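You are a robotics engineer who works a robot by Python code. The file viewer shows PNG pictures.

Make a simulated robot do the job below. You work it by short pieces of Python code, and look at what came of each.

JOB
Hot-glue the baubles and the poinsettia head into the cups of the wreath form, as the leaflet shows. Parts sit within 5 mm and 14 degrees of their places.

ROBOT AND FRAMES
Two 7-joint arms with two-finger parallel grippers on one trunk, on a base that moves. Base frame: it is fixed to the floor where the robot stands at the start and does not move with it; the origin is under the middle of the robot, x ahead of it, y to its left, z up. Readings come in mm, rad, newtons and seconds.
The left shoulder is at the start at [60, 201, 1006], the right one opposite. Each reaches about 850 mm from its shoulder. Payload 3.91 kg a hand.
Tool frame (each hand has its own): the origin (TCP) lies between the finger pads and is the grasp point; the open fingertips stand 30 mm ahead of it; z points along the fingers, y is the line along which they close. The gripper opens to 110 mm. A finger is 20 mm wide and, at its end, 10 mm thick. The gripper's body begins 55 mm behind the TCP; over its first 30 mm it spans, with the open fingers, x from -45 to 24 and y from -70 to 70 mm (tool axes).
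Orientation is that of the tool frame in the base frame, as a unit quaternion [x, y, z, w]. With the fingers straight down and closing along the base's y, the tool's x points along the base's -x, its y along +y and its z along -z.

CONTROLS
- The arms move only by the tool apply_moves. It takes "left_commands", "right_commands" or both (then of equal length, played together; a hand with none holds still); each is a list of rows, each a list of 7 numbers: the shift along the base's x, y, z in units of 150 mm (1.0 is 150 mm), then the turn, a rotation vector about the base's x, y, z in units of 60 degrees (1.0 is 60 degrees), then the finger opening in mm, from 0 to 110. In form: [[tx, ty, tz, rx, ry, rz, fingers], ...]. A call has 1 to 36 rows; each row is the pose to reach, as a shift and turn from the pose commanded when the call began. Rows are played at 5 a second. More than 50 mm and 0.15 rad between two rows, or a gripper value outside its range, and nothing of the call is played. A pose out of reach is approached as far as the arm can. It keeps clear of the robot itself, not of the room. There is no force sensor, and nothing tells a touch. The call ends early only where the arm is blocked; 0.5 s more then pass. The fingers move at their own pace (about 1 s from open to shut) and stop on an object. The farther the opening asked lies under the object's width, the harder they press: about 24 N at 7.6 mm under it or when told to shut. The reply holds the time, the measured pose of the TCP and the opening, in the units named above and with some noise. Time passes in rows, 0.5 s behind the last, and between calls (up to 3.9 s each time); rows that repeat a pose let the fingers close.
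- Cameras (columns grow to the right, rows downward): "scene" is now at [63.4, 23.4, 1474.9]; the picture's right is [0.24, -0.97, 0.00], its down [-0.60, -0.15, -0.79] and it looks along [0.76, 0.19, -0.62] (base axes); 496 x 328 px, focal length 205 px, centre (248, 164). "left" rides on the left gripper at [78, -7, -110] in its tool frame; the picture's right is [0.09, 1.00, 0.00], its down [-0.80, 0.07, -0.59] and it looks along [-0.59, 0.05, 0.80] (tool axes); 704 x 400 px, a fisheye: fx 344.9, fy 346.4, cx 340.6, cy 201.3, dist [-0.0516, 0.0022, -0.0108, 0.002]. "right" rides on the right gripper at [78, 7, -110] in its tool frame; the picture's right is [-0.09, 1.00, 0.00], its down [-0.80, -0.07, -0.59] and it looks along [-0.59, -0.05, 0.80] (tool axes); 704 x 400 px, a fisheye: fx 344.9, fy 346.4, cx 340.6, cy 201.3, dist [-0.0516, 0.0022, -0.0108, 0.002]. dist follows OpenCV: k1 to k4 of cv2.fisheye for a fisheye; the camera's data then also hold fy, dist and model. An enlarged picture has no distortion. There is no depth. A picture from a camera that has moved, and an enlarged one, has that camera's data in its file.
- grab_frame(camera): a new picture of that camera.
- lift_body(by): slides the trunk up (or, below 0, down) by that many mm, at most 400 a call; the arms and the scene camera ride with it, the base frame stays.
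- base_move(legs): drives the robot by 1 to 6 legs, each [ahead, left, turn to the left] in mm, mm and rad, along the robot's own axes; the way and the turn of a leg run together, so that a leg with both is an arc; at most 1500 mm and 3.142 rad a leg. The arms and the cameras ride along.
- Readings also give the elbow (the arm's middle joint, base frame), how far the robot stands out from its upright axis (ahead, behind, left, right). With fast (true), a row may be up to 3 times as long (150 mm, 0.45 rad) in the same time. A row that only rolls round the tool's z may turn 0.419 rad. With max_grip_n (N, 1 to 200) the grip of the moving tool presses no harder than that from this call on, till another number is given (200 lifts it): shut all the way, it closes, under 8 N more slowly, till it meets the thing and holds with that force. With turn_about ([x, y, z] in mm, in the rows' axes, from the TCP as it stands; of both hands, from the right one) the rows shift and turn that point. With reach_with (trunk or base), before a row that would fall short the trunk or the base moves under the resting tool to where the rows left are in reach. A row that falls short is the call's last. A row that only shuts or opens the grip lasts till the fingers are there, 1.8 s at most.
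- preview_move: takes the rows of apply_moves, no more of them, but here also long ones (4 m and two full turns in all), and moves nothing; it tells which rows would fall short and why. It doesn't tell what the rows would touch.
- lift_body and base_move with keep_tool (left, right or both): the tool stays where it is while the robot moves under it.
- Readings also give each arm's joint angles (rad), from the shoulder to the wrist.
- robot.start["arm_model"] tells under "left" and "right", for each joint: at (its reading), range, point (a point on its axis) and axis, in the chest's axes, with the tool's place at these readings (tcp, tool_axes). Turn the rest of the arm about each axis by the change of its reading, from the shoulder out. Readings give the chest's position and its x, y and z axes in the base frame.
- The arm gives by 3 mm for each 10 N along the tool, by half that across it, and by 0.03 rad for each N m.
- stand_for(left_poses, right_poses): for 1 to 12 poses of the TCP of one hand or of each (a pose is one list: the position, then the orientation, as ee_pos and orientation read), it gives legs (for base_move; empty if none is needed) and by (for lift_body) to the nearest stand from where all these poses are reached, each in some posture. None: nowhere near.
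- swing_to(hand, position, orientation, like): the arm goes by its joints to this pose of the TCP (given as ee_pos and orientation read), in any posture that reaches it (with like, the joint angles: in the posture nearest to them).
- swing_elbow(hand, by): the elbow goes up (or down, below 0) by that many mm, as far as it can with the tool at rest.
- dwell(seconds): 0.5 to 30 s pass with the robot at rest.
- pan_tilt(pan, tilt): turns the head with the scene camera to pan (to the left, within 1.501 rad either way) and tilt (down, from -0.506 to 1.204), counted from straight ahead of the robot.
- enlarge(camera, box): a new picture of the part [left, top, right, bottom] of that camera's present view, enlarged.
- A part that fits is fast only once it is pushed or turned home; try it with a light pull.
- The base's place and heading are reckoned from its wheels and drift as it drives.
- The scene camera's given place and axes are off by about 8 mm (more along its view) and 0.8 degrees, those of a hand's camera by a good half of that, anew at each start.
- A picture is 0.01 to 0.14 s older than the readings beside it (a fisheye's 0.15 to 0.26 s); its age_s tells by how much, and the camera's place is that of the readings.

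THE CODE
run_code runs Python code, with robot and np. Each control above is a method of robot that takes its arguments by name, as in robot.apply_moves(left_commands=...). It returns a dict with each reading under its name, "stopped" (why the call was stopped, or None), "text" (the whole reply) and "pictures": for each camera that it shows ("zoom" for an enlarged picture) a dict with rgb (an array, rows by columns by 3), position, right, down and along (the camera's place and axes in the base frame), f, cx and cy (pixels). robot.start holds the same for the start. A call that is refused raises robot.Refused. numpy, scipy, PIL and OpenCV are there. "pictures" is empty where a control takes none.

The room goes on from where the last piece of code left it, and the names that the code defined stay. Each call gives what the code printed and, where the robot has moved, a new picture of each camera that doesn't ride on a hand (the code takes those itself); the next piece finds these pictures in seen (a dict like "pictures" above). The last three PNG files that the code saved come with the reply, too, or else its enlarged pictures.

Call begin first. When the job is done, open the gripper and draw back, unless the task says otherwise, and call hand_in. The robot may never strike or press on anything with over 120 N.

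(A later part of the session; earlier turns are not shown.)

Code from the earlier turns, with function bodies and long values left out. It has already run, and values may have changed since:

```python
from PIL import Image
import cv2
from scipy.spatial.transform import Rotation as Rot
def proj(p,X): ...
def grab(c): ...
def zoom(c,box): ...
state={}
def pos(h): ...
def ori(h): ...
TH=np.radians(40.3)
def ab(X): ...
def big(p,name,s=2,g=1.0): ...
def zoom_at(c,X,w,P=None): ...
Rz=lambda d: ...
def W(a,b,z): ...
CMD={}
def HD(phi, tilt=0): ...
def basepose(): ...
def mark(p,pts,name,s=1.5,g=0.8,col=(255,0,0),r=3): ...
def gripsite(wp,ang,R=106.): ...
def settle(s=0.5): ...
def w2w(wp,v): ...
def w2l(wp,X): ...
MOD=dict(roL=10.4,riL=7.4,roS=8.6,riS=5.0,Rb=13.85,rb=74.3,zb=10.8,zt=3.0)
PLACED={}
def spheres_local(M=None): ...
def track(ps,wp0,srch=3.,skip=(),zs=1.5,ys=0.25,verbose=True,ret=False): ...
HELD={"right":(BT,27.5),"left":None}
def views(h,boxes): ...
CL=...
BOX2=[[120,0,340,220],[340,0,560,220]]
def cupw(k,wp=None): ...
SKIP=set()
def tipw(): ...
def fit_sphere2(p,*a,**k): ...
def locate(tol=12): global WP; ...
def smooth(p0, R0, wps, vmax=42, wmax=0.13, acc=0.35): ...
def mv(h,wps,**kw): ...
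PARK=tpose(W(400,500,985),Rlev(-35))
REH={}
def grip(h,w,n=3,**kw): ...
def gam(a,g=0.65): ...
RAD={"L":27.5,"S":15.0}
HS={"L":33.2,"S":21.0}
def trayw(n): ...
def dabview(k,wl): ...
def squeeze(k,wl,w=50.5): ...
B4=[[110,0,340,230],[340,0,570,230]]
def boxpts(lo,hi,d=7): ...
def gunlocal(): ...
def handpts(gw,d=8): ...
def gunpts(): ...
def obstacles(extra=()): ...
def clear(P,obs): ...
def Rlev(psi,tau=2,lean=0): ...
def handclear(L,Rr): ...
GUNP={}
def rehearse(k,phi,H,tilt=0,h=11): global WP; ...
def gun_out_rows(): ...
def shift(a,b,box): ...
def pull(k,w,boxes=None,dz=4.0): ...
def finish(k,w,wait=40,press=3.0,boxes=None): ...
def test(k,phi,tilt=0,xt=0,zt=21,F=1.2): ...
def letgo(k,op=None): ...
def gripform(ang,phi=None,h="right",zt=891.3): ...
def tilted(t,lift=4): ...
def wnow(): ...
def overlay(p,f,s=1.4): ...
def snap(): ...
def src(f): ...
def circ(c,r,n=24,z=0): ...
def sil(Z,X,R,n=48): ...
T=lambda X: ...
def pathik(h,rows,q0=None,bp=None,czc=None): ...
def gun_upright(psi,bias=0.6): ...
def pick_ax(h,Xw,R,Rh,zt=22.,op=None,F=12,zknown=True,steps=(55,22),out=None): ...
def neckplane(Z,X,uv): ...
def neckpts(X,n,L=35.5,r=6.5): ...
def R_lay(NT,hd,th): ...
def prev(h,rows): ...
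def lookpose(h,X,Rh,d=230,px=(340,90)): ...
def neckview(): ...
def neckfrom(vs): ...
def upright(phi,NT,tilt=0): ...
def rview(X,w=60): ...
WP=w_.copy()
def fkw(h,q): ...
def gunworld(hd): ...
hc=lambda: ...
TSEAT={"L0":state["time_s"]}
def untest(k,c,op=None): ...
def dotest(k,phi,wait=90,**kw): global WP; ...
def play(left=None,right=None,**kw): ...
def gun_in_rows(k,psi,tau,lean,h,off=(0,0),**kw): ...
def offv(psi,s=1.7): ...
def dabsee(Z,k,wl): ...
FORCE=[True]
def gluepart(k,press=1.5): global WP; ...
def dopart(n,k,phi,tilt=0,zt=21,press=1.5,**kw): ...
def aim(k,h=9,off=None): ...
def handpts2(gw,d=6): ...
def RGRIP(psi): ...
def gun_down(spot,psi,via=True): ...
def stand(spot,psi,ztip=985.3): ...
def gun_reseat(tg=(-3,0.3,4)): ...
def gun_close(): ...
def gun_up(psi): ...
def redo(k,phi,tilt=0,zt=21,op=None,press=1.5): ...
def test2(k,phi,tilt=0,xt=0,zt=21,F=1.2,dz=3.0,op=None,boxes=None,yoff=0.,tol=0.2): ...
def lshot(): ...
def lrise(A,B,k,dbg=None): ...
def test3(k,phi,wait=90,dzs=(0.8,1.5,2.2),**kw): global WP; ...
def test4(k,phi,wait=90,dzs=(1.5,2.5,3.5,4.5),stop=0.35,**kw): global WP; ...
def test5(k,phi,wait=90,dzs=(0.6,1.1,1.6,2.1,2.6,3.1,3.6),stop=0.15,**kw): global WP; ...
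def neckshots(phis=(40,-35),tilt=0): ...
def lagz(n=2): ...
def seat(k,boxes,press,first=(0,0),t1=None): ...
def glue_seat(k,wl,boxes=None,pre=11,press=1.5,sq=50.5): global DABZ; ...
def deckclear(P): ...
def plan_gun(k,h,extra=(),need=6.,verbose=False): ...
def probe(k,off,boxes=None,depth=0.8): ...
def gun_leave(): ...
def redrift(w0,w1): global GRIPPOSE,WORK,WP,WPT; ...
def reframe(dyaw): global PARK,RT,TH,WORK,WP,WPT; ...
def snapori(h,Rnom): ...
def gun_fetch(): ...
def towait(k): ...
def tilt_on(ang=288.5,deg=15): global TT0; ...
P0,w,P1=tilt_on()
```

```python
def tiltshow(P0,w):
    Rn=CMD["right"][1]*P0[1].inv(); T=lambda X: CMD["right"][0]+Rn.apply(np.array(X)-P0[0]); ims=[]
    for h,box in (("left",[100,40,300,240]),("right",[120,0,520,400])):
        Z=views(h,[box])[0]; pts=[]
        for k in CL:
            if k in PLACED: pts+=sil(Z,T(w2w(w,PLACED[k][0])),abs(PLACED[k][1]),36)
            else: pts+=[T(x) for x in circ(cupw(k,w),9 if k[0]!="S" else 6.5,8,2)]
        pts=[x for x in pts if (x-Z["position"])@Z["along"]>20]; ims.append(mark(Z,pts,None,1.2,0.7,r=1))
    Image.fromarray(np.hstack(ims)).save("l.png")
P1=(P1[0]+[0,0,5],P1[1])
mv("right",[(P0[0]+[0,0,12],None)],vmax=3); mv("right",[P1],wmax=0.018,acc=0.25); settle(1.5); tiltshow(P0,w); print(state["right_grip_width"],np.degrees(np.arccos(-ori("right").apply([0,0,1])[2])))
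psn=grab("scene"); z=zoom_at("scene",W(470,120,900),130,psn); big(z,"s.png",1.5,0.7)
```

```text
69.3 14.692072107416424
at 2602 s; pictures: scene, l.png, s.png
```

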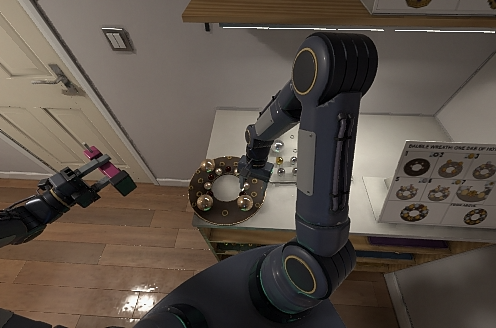

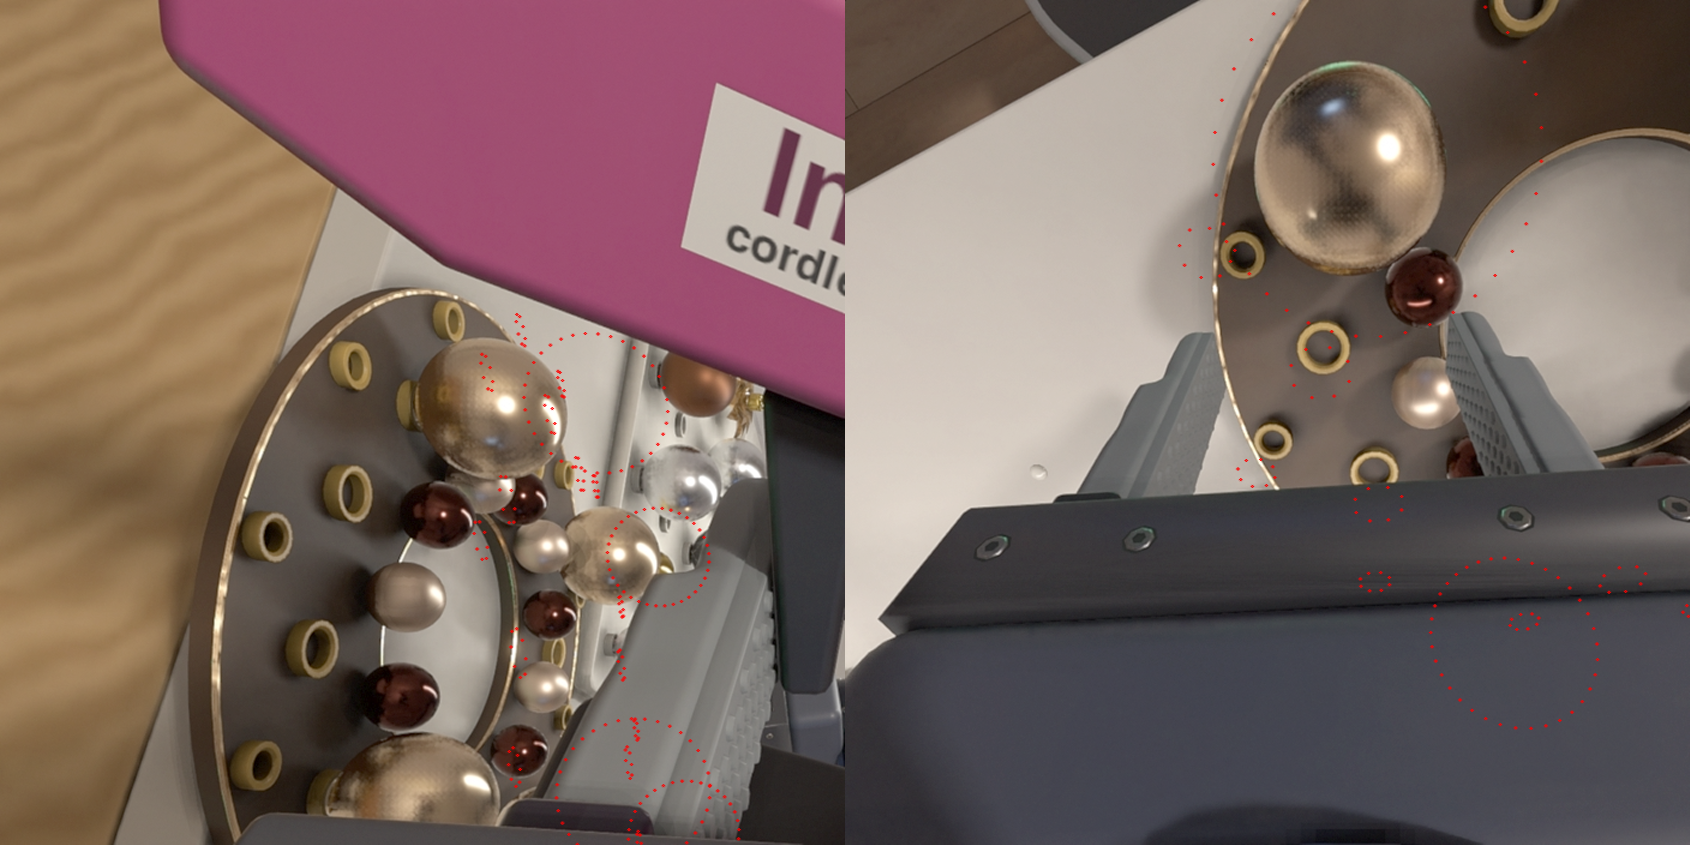

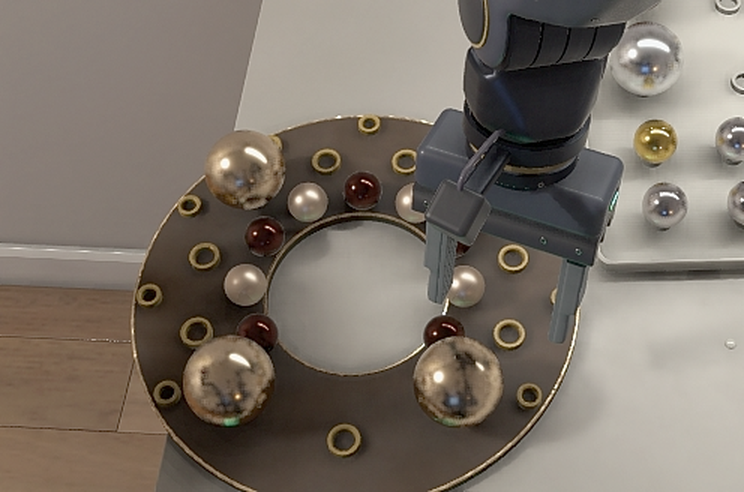

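```python
c=CMD["right"][0]; mv("right",[(c+[0,0,25],None)],vmax=10); mv("right",[(np.r_[c[:2],1020],P0[1])]); grip("right",70,1,max_grip_n=12)
WP_before=WP.copy(); ps=locate(tol=15); print(WP-WP_before)
def survey(keys=None,poses=((-20,-20,30),),z=1075):
    out={}
    for da,db,hd in poses:
        mv("right",[(np.r_[CMD["right"][0][:2],max(CMD["right"][0][2],1010)],None),(W(WP[0]+da,WP[1]+db,z),HD(hd))]); settle()
        w=track(views("right",BOX2),WP,srch=3,skip=SKIP,verbose=False); P=views("right",[None])[0]
        for k in keys or PLACED:
            if k=="P": continue
            R=RAD[k[0]]; Xg=cupw(k,w)+[0,0,HS[k[0]]]; u,v=proj(P,Xg)
            if not(70<u<630 and 25<v<215): continue
            hw=int(R/np.linalg.norm(Xg-P["position"])*345*1.7); hw=max(hw,34); l,t=int(np.clip(u-hw,0,704-2*hw)),int(np.clip(v-hw,0,400-2*hw)); Z=views("right",[[l,t,l+2*hw,t+2*hw]])[0]
            X,_,q=fit_sphere2(Z,Xg,R,srch=4); o=Z["position"]; Xz=o+(X-o)*(Xg[2]-o[2])/(X[2]-o[2]); out.setdefault(k,[]).append(((w2l(w,Xz)-CL[k])[:2].round(1),round(float((w2l(w,X)-CL[k])[2]),1),round(q,2)))
    for k,v in out.items(): print(k,v,"was",(PLACED[k][0]-CL[k])[:2].round(1))
    return out
survey(poses=((-20,-20,30),(90,20,10)))
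```

```text
track [459.158 127.591 871.449   3.7  ] n 662/764 rms 1.44
[-3.945 -0.361  1.149  1.409]
L6 [(array([0.6, 1.1]), 33.1, 0.79), (array([0.8, 1.1]), 33.8, 0.88)] was [0.5 0.7]
L3 [(array([1.2, 1.2]), 32.8, 0.88), (array([1.2, 1.3]), 33.4, 0.91)] was [1.2 1.4]
L0 [(array([-1.1,  0.1]), 25.5, 0.72)] was [-0.5 -0.8]
at 2610 s; pictures: scene, 3038_zoom.png, 3040_zoom.png, 3041_zoom.png
```

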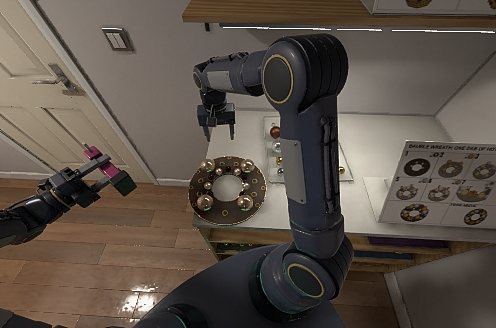

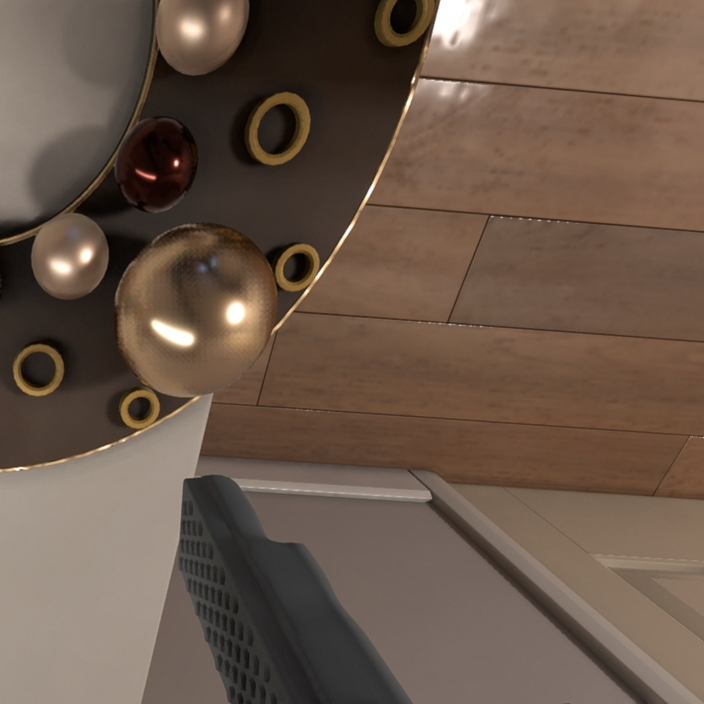

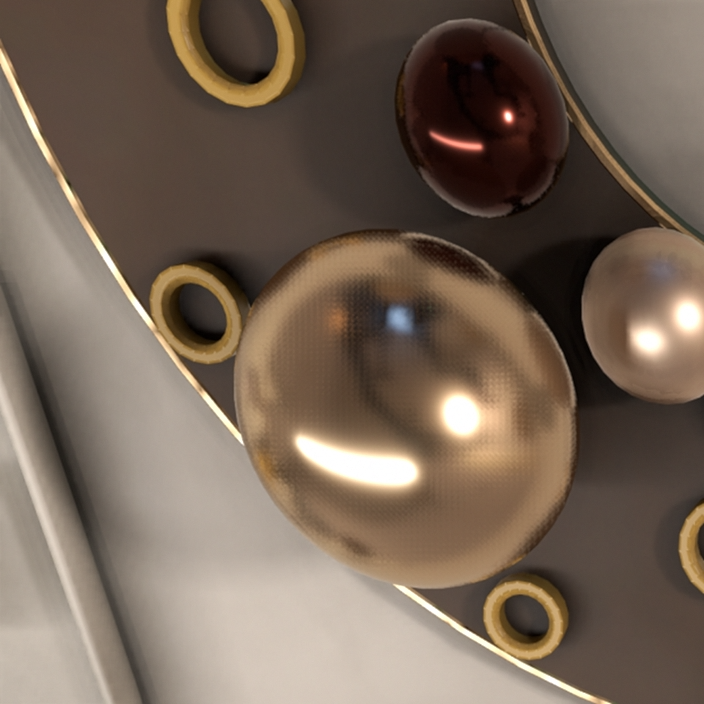

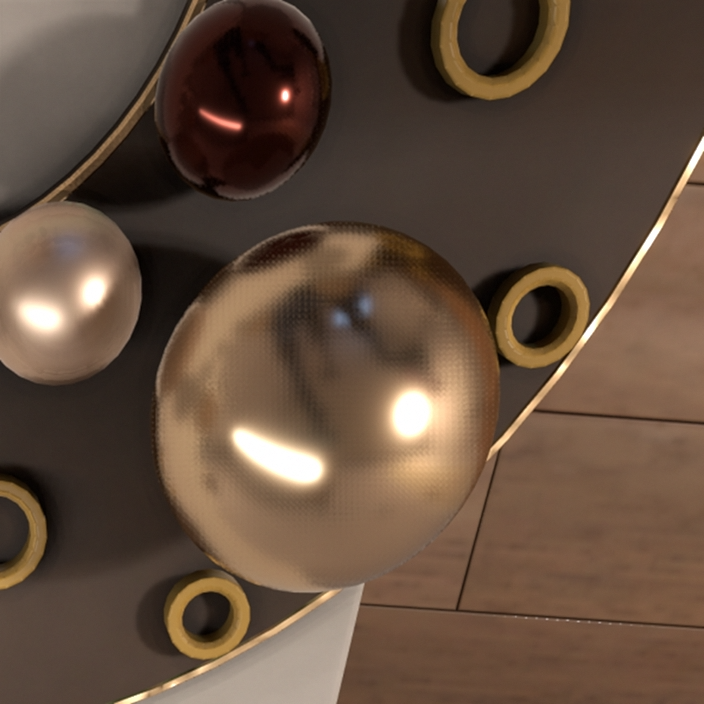

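```python
mv("right",[(W(WP[0]+40,WP[1]+80,1075),HD(18.5))]); settle()
P=views("right",[None])[0]; w=track(views("right",BOX2),WP,srch=3,skip=SKIP)
Z=views("right",[[230,0,530,300]])[0]
mark(Z,[W(a,237,860) for a in range(300,800,10)],"r.png",1.4,0.8,r=1); print(ab(P["position"]))
```

```text
track [458.145 128.022 870.08    3.731] n 587/649 rms 1.16
[ 427.3    188.734 1185.75 ]
at 2612 s; pictures: scene, r.png
```

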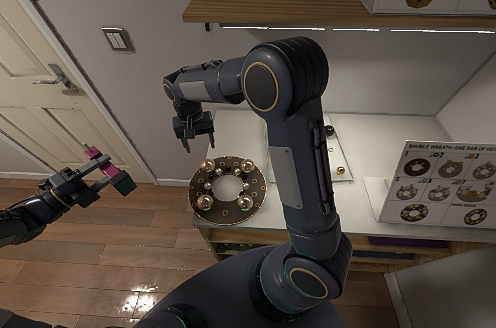

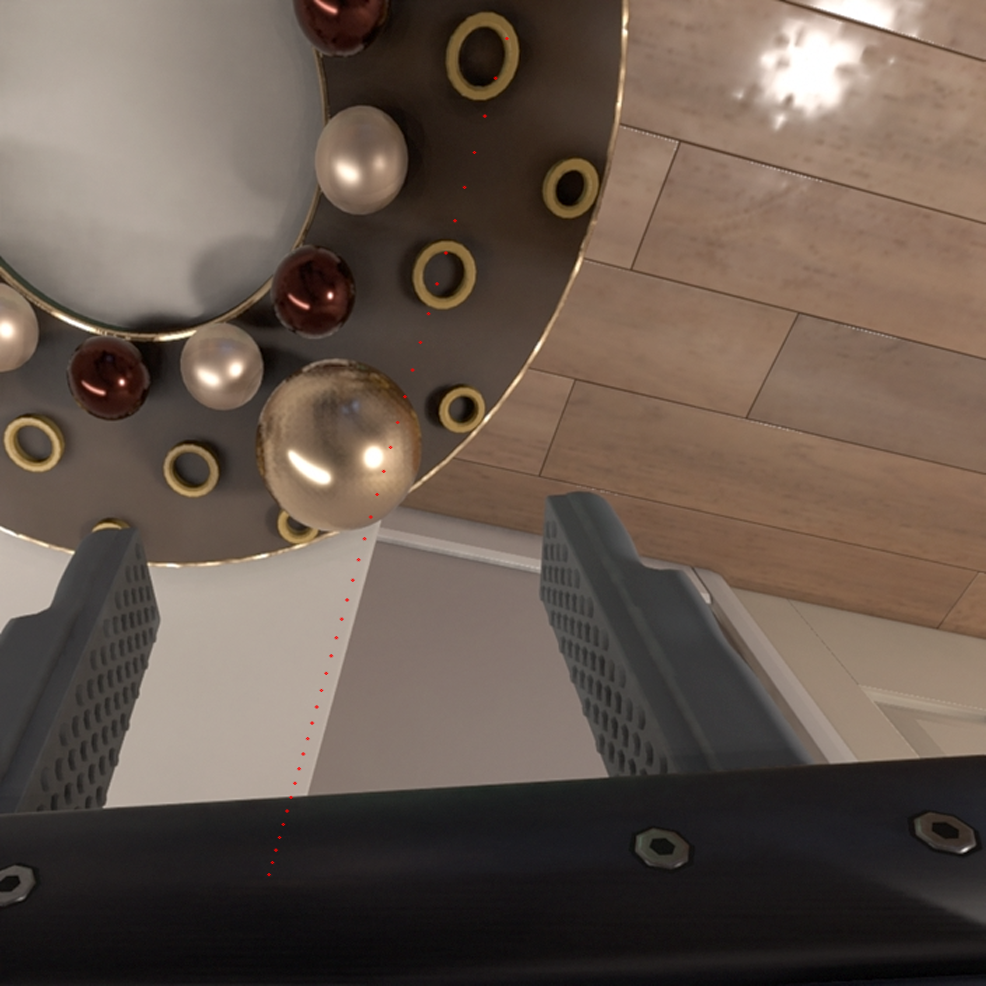

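```python
import inspect
print("TH",np.degrees(TH),"park",ab(PARK[0]),"tip",ab(tipw()),"base",basepose())
Rh=HD(18.5+WP[3])
for cb in (128,204):
    ga,gb,gph=gripsite(np.r_[WP[0],cb,WP[2:]],71.5); print(ga,gb,gph,[ (d,round(handclear([(PARK[0]+W(*d),PARK[1])],[(W(ga,gb,882),Rh)]))) for d in [(0,0,0),(-50,80,0),(0,100,0),(-80,100,0)]])
print(prev("left",smooth(*CMD["left"],[(PARK[0]+W(-50,100,0),None)])))
ga,gb,_=gripsite(np.r_[WP[0],204,WP[2:]],71.5)
print(prev("right",smooth(*CMD["right"],[(W(ga,gb-76,1010),Rh),(W(ga,gb-76,891),None),(W(ga,gb,891),None),(W(ga,gb,882),None)])))
print(MOD)
```

```text
TH 38.943 park [ 360.527  441.14  1095.742] tip [405.979 509.002 988.06 ] base [11.882 24.726 30.442]
419.10698833589356 226.14251496501313 22.199666711267 [((0, 0, 0), 96), ((-50, 80, 0), 187), ((0, 100, 0), 186), ((-80, 100, 0), 218)]
419.10698833589356 302.1425149650131 22.199666711267 [((0, 0, 0), 33), ((-50, 80, 0), 124), ((0, 100, 0), 118), ((-80, 100, 0), 159)]
every row is in reach
every row is in reach
{'roL': np.float64(10.334819644629096), 'riL': np.float64(7.256559650692028), 'roS': np.float64(8.147169087647423), 'riS': np.float64(5.071250848149509), 'Rb': np.float64(13.893307200339775), 'rb': np.float64(73.96565283012386), 'zb': np.float64(11.253995389769871), 'zt': 3.0}
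at 2612 s; pictures: scene
```

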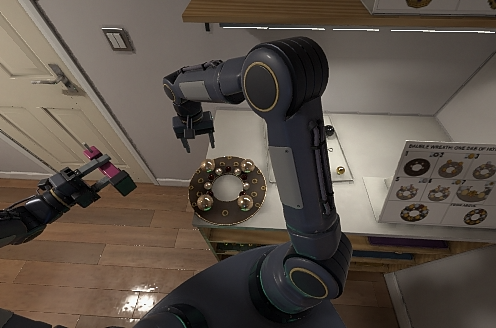

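```python
mv("left",[(PARK[0]+W(-30,80,0),None)],vmax=30)
def gripform(ang,phi=None,h="right",zt=891.3,op=104,cmd=78):
    ga,gb,gph=gripsite(WP,ang); gph=((gph+90)%180-90) if phi is None else phi; Rh=HD(gph); HELD[h]=None
    rows=smooth(*CMD[h],[(np.r_[CMD[h][0][:2],max(1010,CMD[h][0][2])],None),(W(ga,gb,1010),Rh),(W(ga,gb,975),None)])
    play(**{h:[(p,r,op) for p,r in rows]}); settle()
    w=track(views(h,B4),WP,srch=4,skip=SKIP); ga,gb,_=gripsite(w,ang)
    mv(h,[(W(ga,gb,945),None)],vmax=15); settle()
    w=track(views(h,B4),w,srch=3,skip=SKIP); ga,gb,_=gripsite(w,ang)
    mv(h,[(W(ga,gb,zt+8),None)],vmax=15); mv(h,[(W(ga,gb,zt),None)],vmax=4); settle(); print(ab(pos(h)-CMD[h][0]))
    grip(h,95,2,max_grip_n=200); print("form grip",grip(h,cmd,4)); settle(); return w
w0=gripform(71.5)
P=views("right",[None])[0]; big(P,"r.png",1.5,0.7)
```

```text
track [458.284 126.737 871.25    3.711] n 442/492 rms 1.21
track [459.265 126.31  871.345   3.661] n 312/344 rms 1.14
[-2.446  0.009 -0.5  ]
form grip 91.1
at 2625 s; pictures: scene, r.png
```

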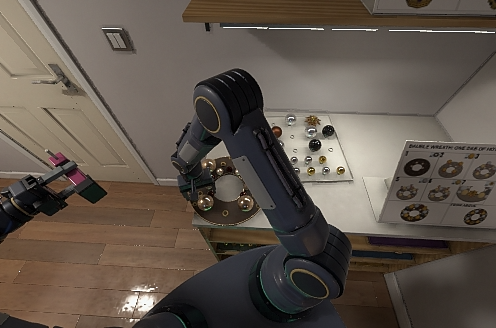

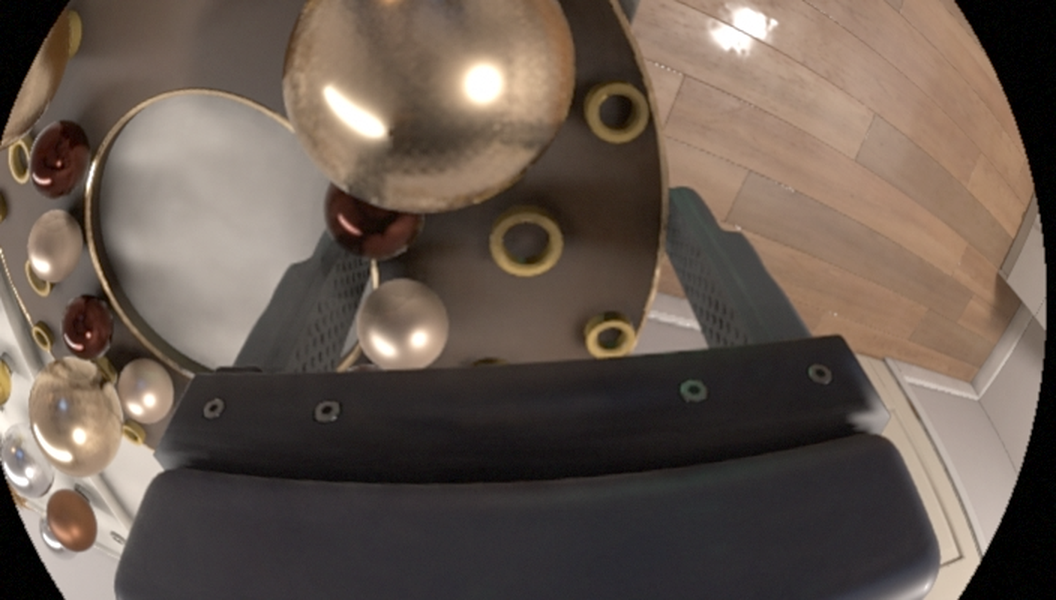

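```python
c0=CMD["right"][0].copy(); d=W(466-w0[0],209-w0[1],0)
mv("right",[(c0+d,None)],vmax=9,acc=0.2); settle()
w1=track(views("right",B4),np.r_[466,209,w0[2:]],srch=4,skip=SKIP); print(state["right_grip_width"],ab(pos("right")-CMD["right"][0]))
P=views("right",[None])[0]
mark(P,[W(a,242.5,860) for a in range(320,560,8)],"r.png",1.5,0.7,r=1)
```

```text
track [464.646 207.592 871.217   2.983] n 120/135 rms 0.96
91.0 [-1.06  -0.401 -0.1  ]
at 2628 s; pictures: scene, r.png
```

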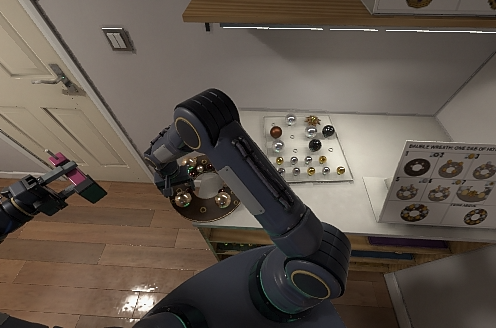

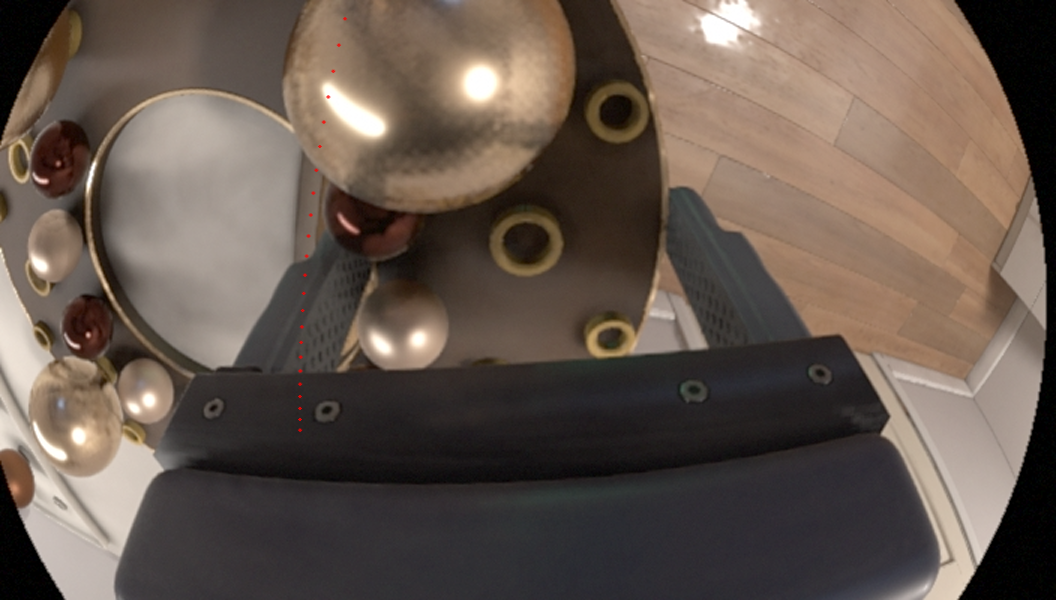

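```python
Z=views("right",[[150,80,290,220]])[0]
pts=[W(a,242.5,860) for a in range(380,500,4)]
Rh=CMD["right"][1]; c=CMD["right"][0]
for s in (1,-1):
    pts+=[c+Rh.apply([x,s*y,30]) for x in (-10,-5,0,5,10) for y in (45.5,55.5)]
pts=[x for x in pts if (x-Z["position"])@Z["along"]>20]
mark(Z,pts,"r.png",1.4,0.6,r=1); print([ab(x).round(1) for x in pts[-20:]])
```

```text
[array([418.1, 353.1, 861.3]), array([414.3, 362.3, 861.3]), array([413.5, 351.2, 861.3]), array([409.7, 360.4, 861.3]), array([408.8, 349.3, 861.3]), array([405. , 358.6, 861.3]), array([404.2, 347.4, 861.3]), array([400.4, 356.7, 861.3]), array([399.6, 345.5, 861.3]), array([395.8, 354.8, 861.3]), array([452.5, 268.8, 861.3]), array([456.2, 259.6, 861.3]), array([447.8, 266.9, 861.3]), array([451.6, 257.7, 861.3]), array([443.2, 265. , 861.3]), array([447. , 255.8, 861.3]), array([438.6, 263.2, 861.3]), array([442.4, 253.9, 861.3]), array([433.9, 261.3, 861.3]), array([437.7, 252. , 861.3])]
at 2628 s; pictures: r.png
```

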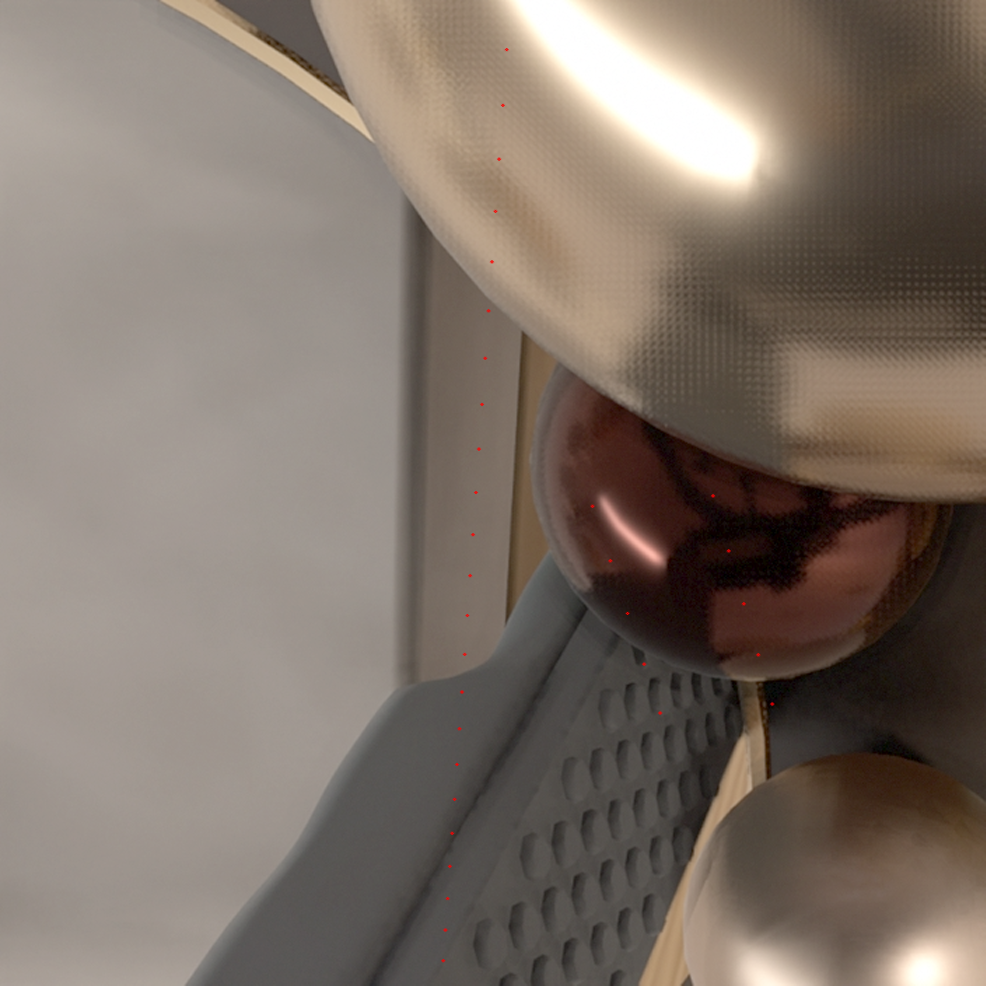

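```python
grip("right",99,4); c=CMD["right"][0].copy()
mv("right",[(np.r_[c[:2],883.3],None)],vmax=3); settle(); print(ab(pos("right")-CMD["right"][0]))
grip("right",94,2); print(grip("right",78,4)); settle()
w1=track(views("right",B4),w1,srch=3,skip=SKIP)
P0=(CMD["right"][0].copy(),CMD["right"][1])
mv("right",[(P0[0]+[0,0,5],None)],vmax=1.5); settle()
w2=track(views("right",B4),w1+[0,0,5,0],srch=4,skip=SKIP,zs=5); print(state["right_grip_width"],ab(pos("right")-CMD["right"][0]),np.degrees((ori("right")*P0[1].inv()).as_rotvec()))
big(views("right",[None])[0],"r.png",1.5,0.7); big(zoom("scene",[140,120,260,240]),"s.png",1,0.7)
```

```text
[-0.527 -0.06   0.4  ]
91.5
track [463.998 207.231 870.376   2.839] n 113/123 rms 0.99
track [463.953 207.247 875.56    2.866] n 112/124 rms 1.34
91.5 [-1.371 -0.15  -2.1  ] [ 0.318  0.587 -0.473]
at 2636 s; pictures: scene, r.png, s.png
```

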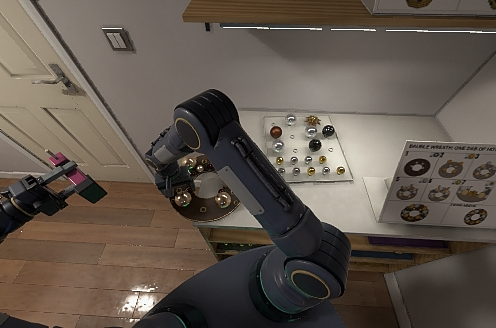

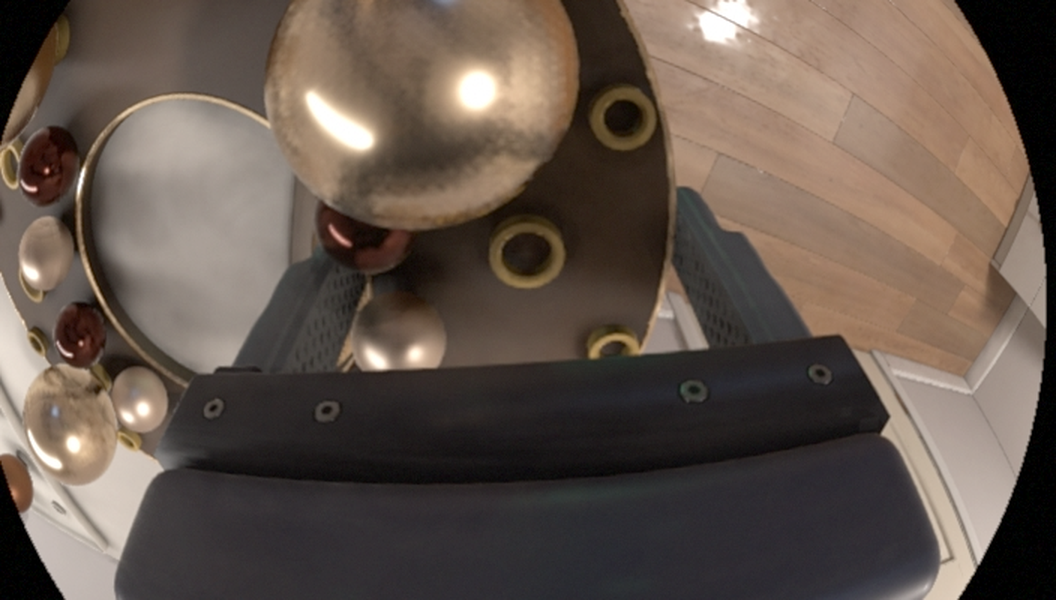

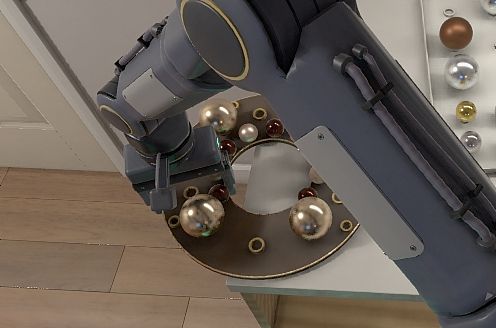

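```python
C0=W(w1[0],w1[1],865)   # form centre at grip time
def fpose(cen,deg=0,hd=-5):
    R=Rot.from_rotvec(Rz(np.degrees(TH)+hd).apply([0,1,0])*np.radians(deg)); return (np.array(cen)+R.apply(P0[0]-C0),R*P0[1])
mv("right",[fpose(C0+[0,0,28])],vmax=5); settle()
w2=track(views("right",B4),w1+[0,0,28,0],srch=4,skip=SKIP,zs=5); print(state["right_grip_width"],ab(pos("right")-CMD["right"][0]))
assert abs(w2[2]-w1[2]-28)<1.5
C1=W(466,118,865+28)
rows=[fpose(C1+[0,0,152*np.sin(np.radians(d))-min(d,8)],d) for d in np.linspace(0,15,13)]
print(prev("right",smooth(*CMD["right"],[fpose(C1)],vmax=12)+rows))
print(ab(rows[-1][0]),handclear([tuple(CMD["left"])],rows))
mv("right",[fpose(C1)],vmax=12,acc=0.2); settle(); tiltshow(P0,w1)
```

```text
track [464.253 207.342 898.195   2.924] n 116/123 rms 1.00
91.5 [-0.979  0.176 -0.2  ]
every row is in reach
[434.315 217.387 954.065] 183.37572994483776
at 2642 s; pictures: scene, l.png
```

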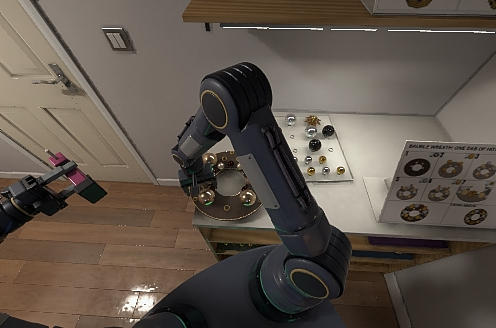

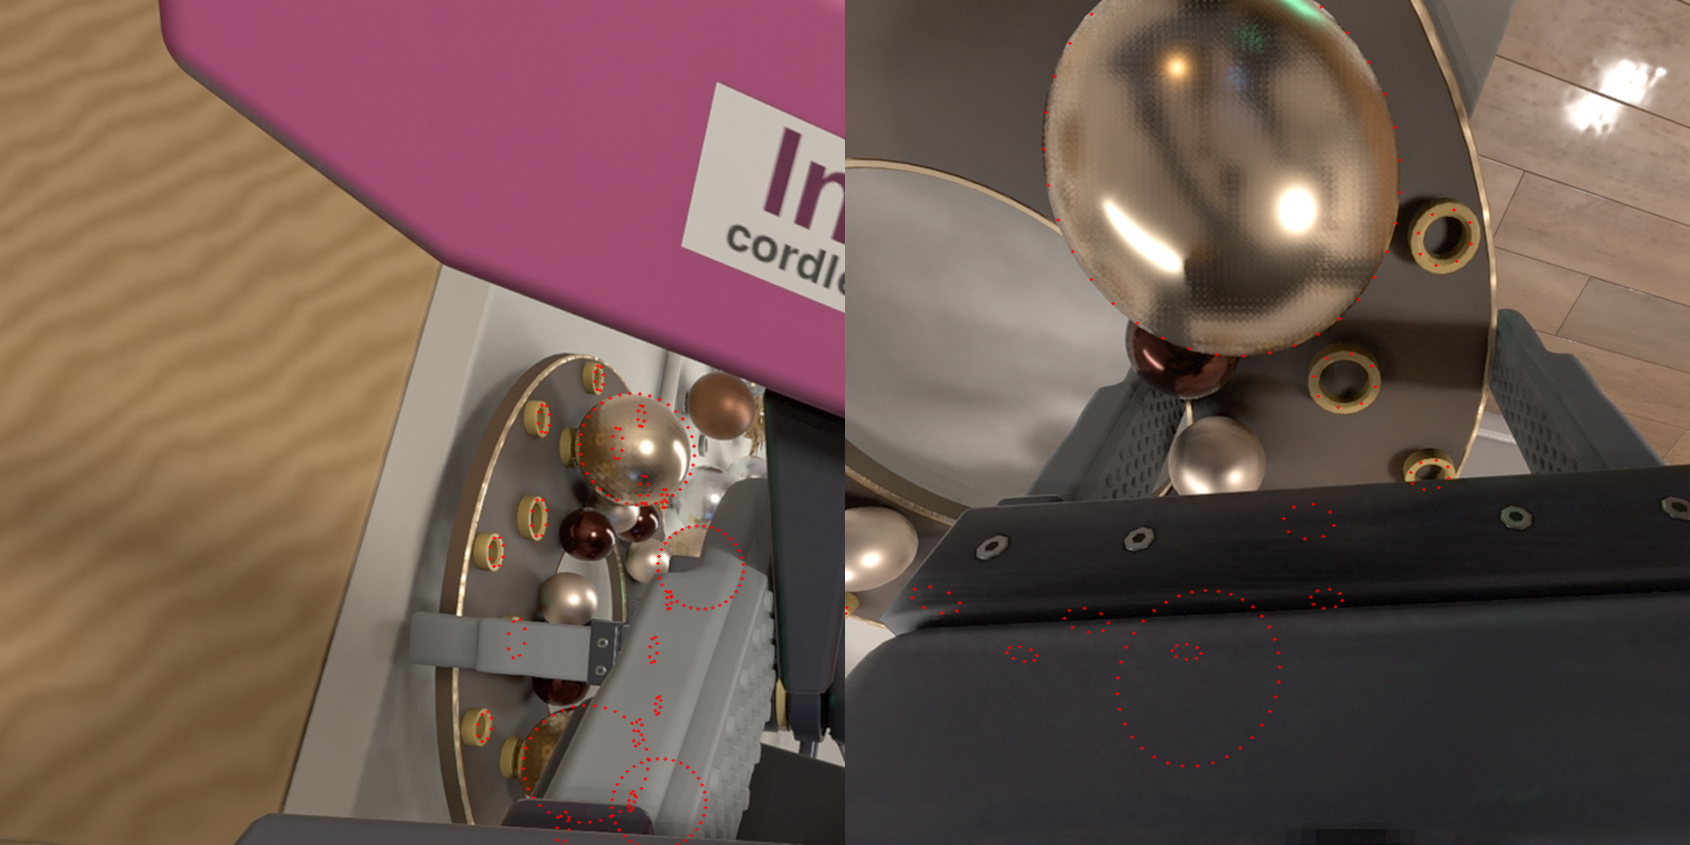

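```python
def tp(d): return fpose(C1+[0,0,152*np.sin(np.radians(d))-min(d,10)],d)
play(right=[tp(d) for d in np.linspace(0,16,25)]); settle(1.5); print(state["right_grip_width"],np.degrees((ori("right")*CMD["right"][1].inv()).as_rotvec()))
tiltshow(P0,w1); big(zoom("scene",[170,130,290,250]),"s.png",1.5,0.7)
```

```text
91.5 [-0.051 -0.162 -0.228]
at 2648 s; pictures: scene, l.png, s.png
```

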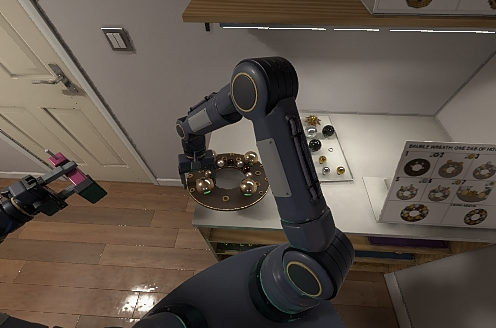

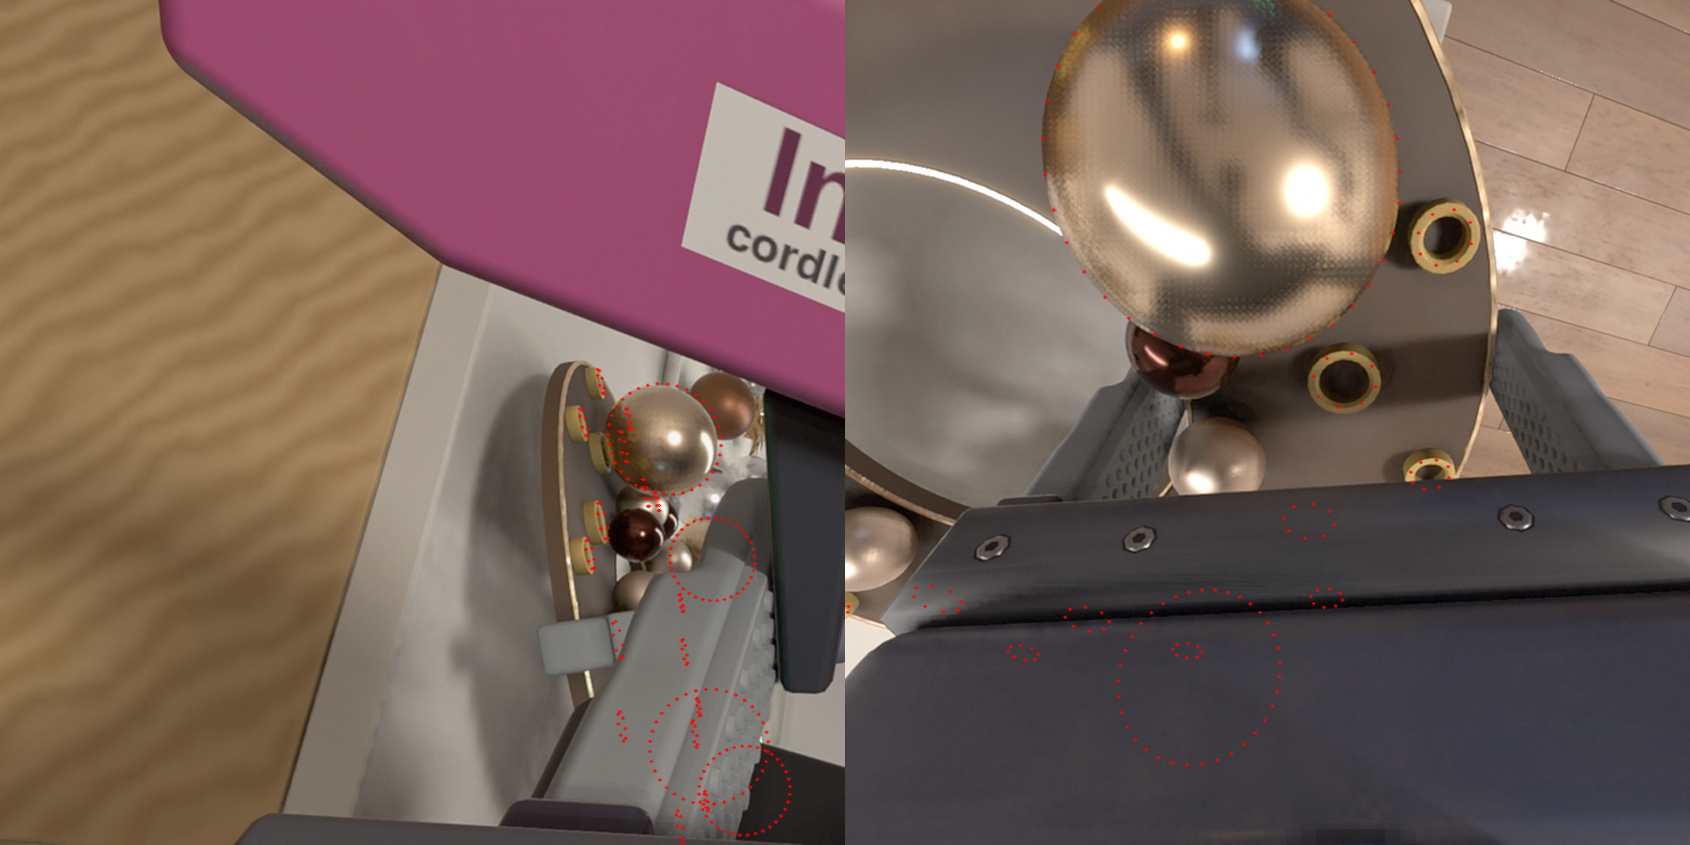

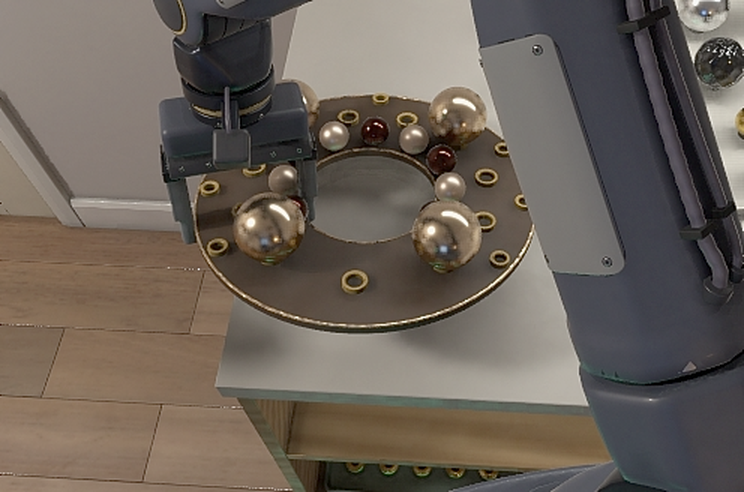

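```python
play(right=[tp(d) for d in np.linspace(16,0,21)]); settle()
# landing: far rim first
def landpose(cen,th,dz=0,P0_=None,C0_=None):
    p0,R0=P0_ or P0; c0=C0 if C0_ is None else C0_
    u=(p0-c0)*[1,1,0]; u/=np.linalg.norm(u); R=Rot.from_rotvec(np.cross(u,[0,0,1])*np.radians(th))
    far0=np.r_[(c0-150.5*u)[:2],860.]; far=np.r_[(np.array(cen)-150.5*u)[:2],860.+dz]
    return (far+R.apply(p0-far0),R*R0)
CEN=W(467,126,865)
lp=landpose(CEN,2.3,0); tips=[ab(lp[0]+lp[1].apply([x,y,30])).round(1) for x in (-10,10) for y in (-55.5,-45.5,45.5,55.5)]; print(tips)
mv("right",[landpose(CEN,2.3,12)],vmax=6,wmax=0.01); settle()
mv("right",[landpose(CEN,2.3,2)],vmax=2.5); mv("right",[landpose(CEN,2.3,0)],vmax=0.8); settle(); print(ab(pos("right")-CMD["right"][0]))
def lview(): return gam(views("left",[[190,170,280,260]])[0]["rgb"])
P=views("left",[None])[0]; u,v=proj(P,CMD["right"][0]+CMD["right"][1].apply([0,46,25])); u2,v2=proj(P,CMD["right"][0]+CMD["right"][1].apply([0,-46,25])); print(u,v,u2,v2)
Z=views("left",[[100,120,230,250]])[0]; big(Z,"l.png",1.3,0.7)
```

```text
[array([459.2, 178.4, 861.4]), array([455.4, 187.7, 861.8]), array([421.1, 271.9, 865.5]), array([417.3, 281.1, 865.9]), array([440.7, 170.9, 861.4]), array([436.9, 180.1, 861.8]), array([402.6, 264.3, 865.5]), array([398.8, 273.6, 865.9])]
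[ 0.058 -0.96   0.788]
158.8250873919625 184.71856463547678 184.51557859256238 182.9509966827817
at 2659 s; pictures: scene, l.png
```

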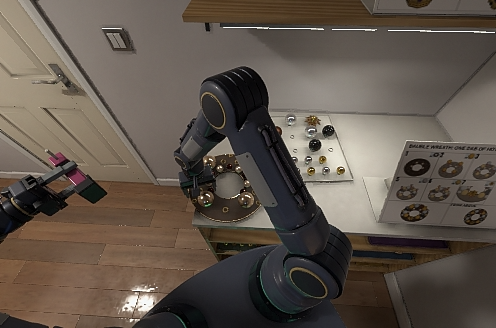

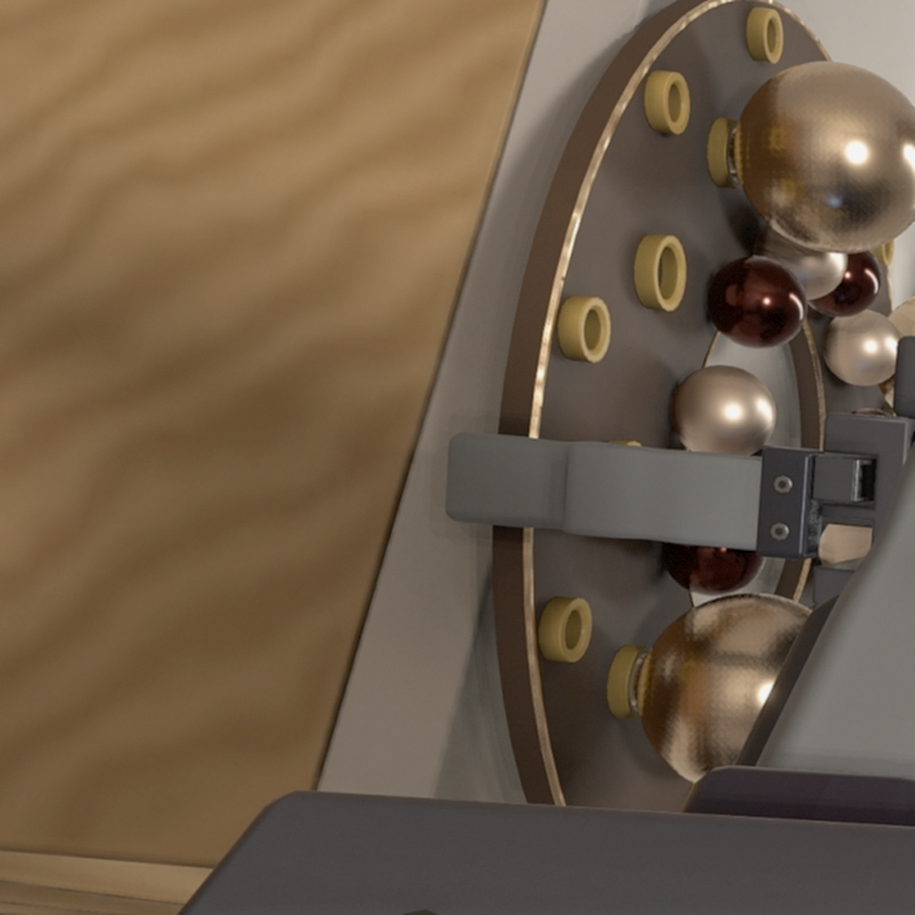

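```python
BX=[100,120,230,250]
def lg_(): return cv2.cvtColor(views("left",[BX])[0]["rgb"],cv2.COLOR_RGB2GRAY).astype(np.float32)
A0=lg_(); 
def tsh(A,B,box):
    l,t,r,b=box; T=A[t:b,l:r]; S=B[max(0,t-25):b+25,max(0,l-70):r+25]; m=cv2.matchTemplate(S,T,cv2.TM_CCOEFF_NORMED); _,mx,_,lo=cv2.minMaxLoc(m); return lo[0]-(l-max(0,l-70)),lo[1]-(t-max(0,t-25)),round(mx,2)
box=(395,215,480,290)
for F in (10,6,4,3,2.2,1.6,1.2,1.0):
    w=grip("right",78,2,max_grip_n=F); s=tsh(A0,lg_(),box); settle(); s2=tsh(A0,lg_(),box); print(F,w,s,s2,ab(pos("right")-CMD["right"][0]).round(1))
    if s2[0]<-22: break
big(views("left",[BX])[0],"l.png",1.3,0.7)
```

```text
10 91.4 (1, 1, 1.0) (1, 0, 1.0) [-1.8  0.   1. ]
6 91.4 (-1, -1, 0.99) (-1, -1, 1.0) [0.3 0.3 0.9]
4 91.4 (2, -3, 0.98) (1, -1, 0.99) [-0.5  0.8 -0.7]
3 91.4 (1, -1, 0.99) (1, -1, 0.99) [-0.5  0.8 -0.7]
2.2 91.5 (2, -1, 0.99) (2, -1, 1.0) [-0.4  0.4 -0.6]
1.6 91.5 (2, -1, 0.99) (2, -1, 1.0) [-0.4  0.4 -0.5]
1.2 91.5 (2, -1, 1.0) (2, -1, 1.0) [-0.4  0.4 -0.5]
1.0 91.5 (2, -1, 1.0) (2, -1, 0.99) [-0.4  0.4 -0.5]
at 2668 s; pictures: scene, l.png
```

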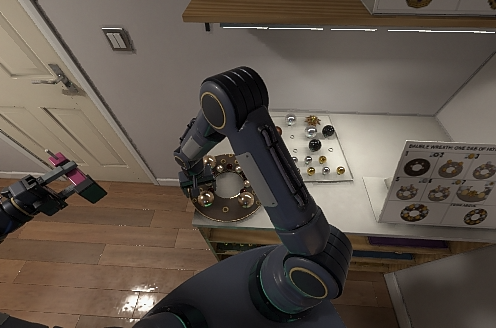

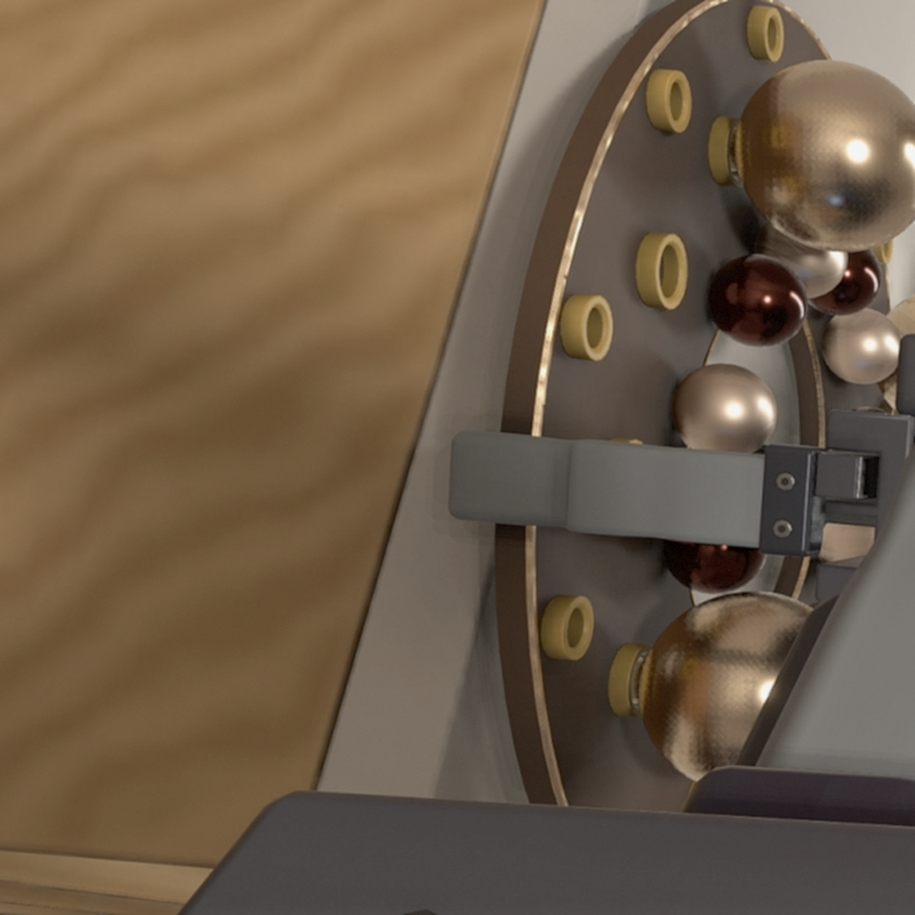

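```python
for c_ in (88.5,89.5,90.1,90.5,90.8,91.1,91.4,91.7,92.0):
    w=grip("right",c_,3); s=tsh(A0,lg_(),box); grip("right",84,2); s2=tsh(A0,lg_(),box); print(c_,w,s,s2,state["right_grip_width"])
    if s2[0]<-5: break
big(views("left",[BX])[0],"l.png",1.3,0.7)
```

```text
88.5 91.5 (2, -1, 0.99) (2, -1, 0.99) 91.5
89.5 91.5 (2, -1, 0.99) (2, -1, 0.99) 91.5
90.1 91.5 (2, -1, 0.99) (2, -1, 0.99) 91.5
90.5 91.5 (2, -1, 0.99) (2, -1, 0.99) 91.5
90.8 91.5 (2, -1, 0.99) (2, -1, 0.99) 91.5
91.1 91.1 (2, -1, 0.99) (-37, -3, 0.91) 91.5
at 2679 s; pictures: scene, l.png
```

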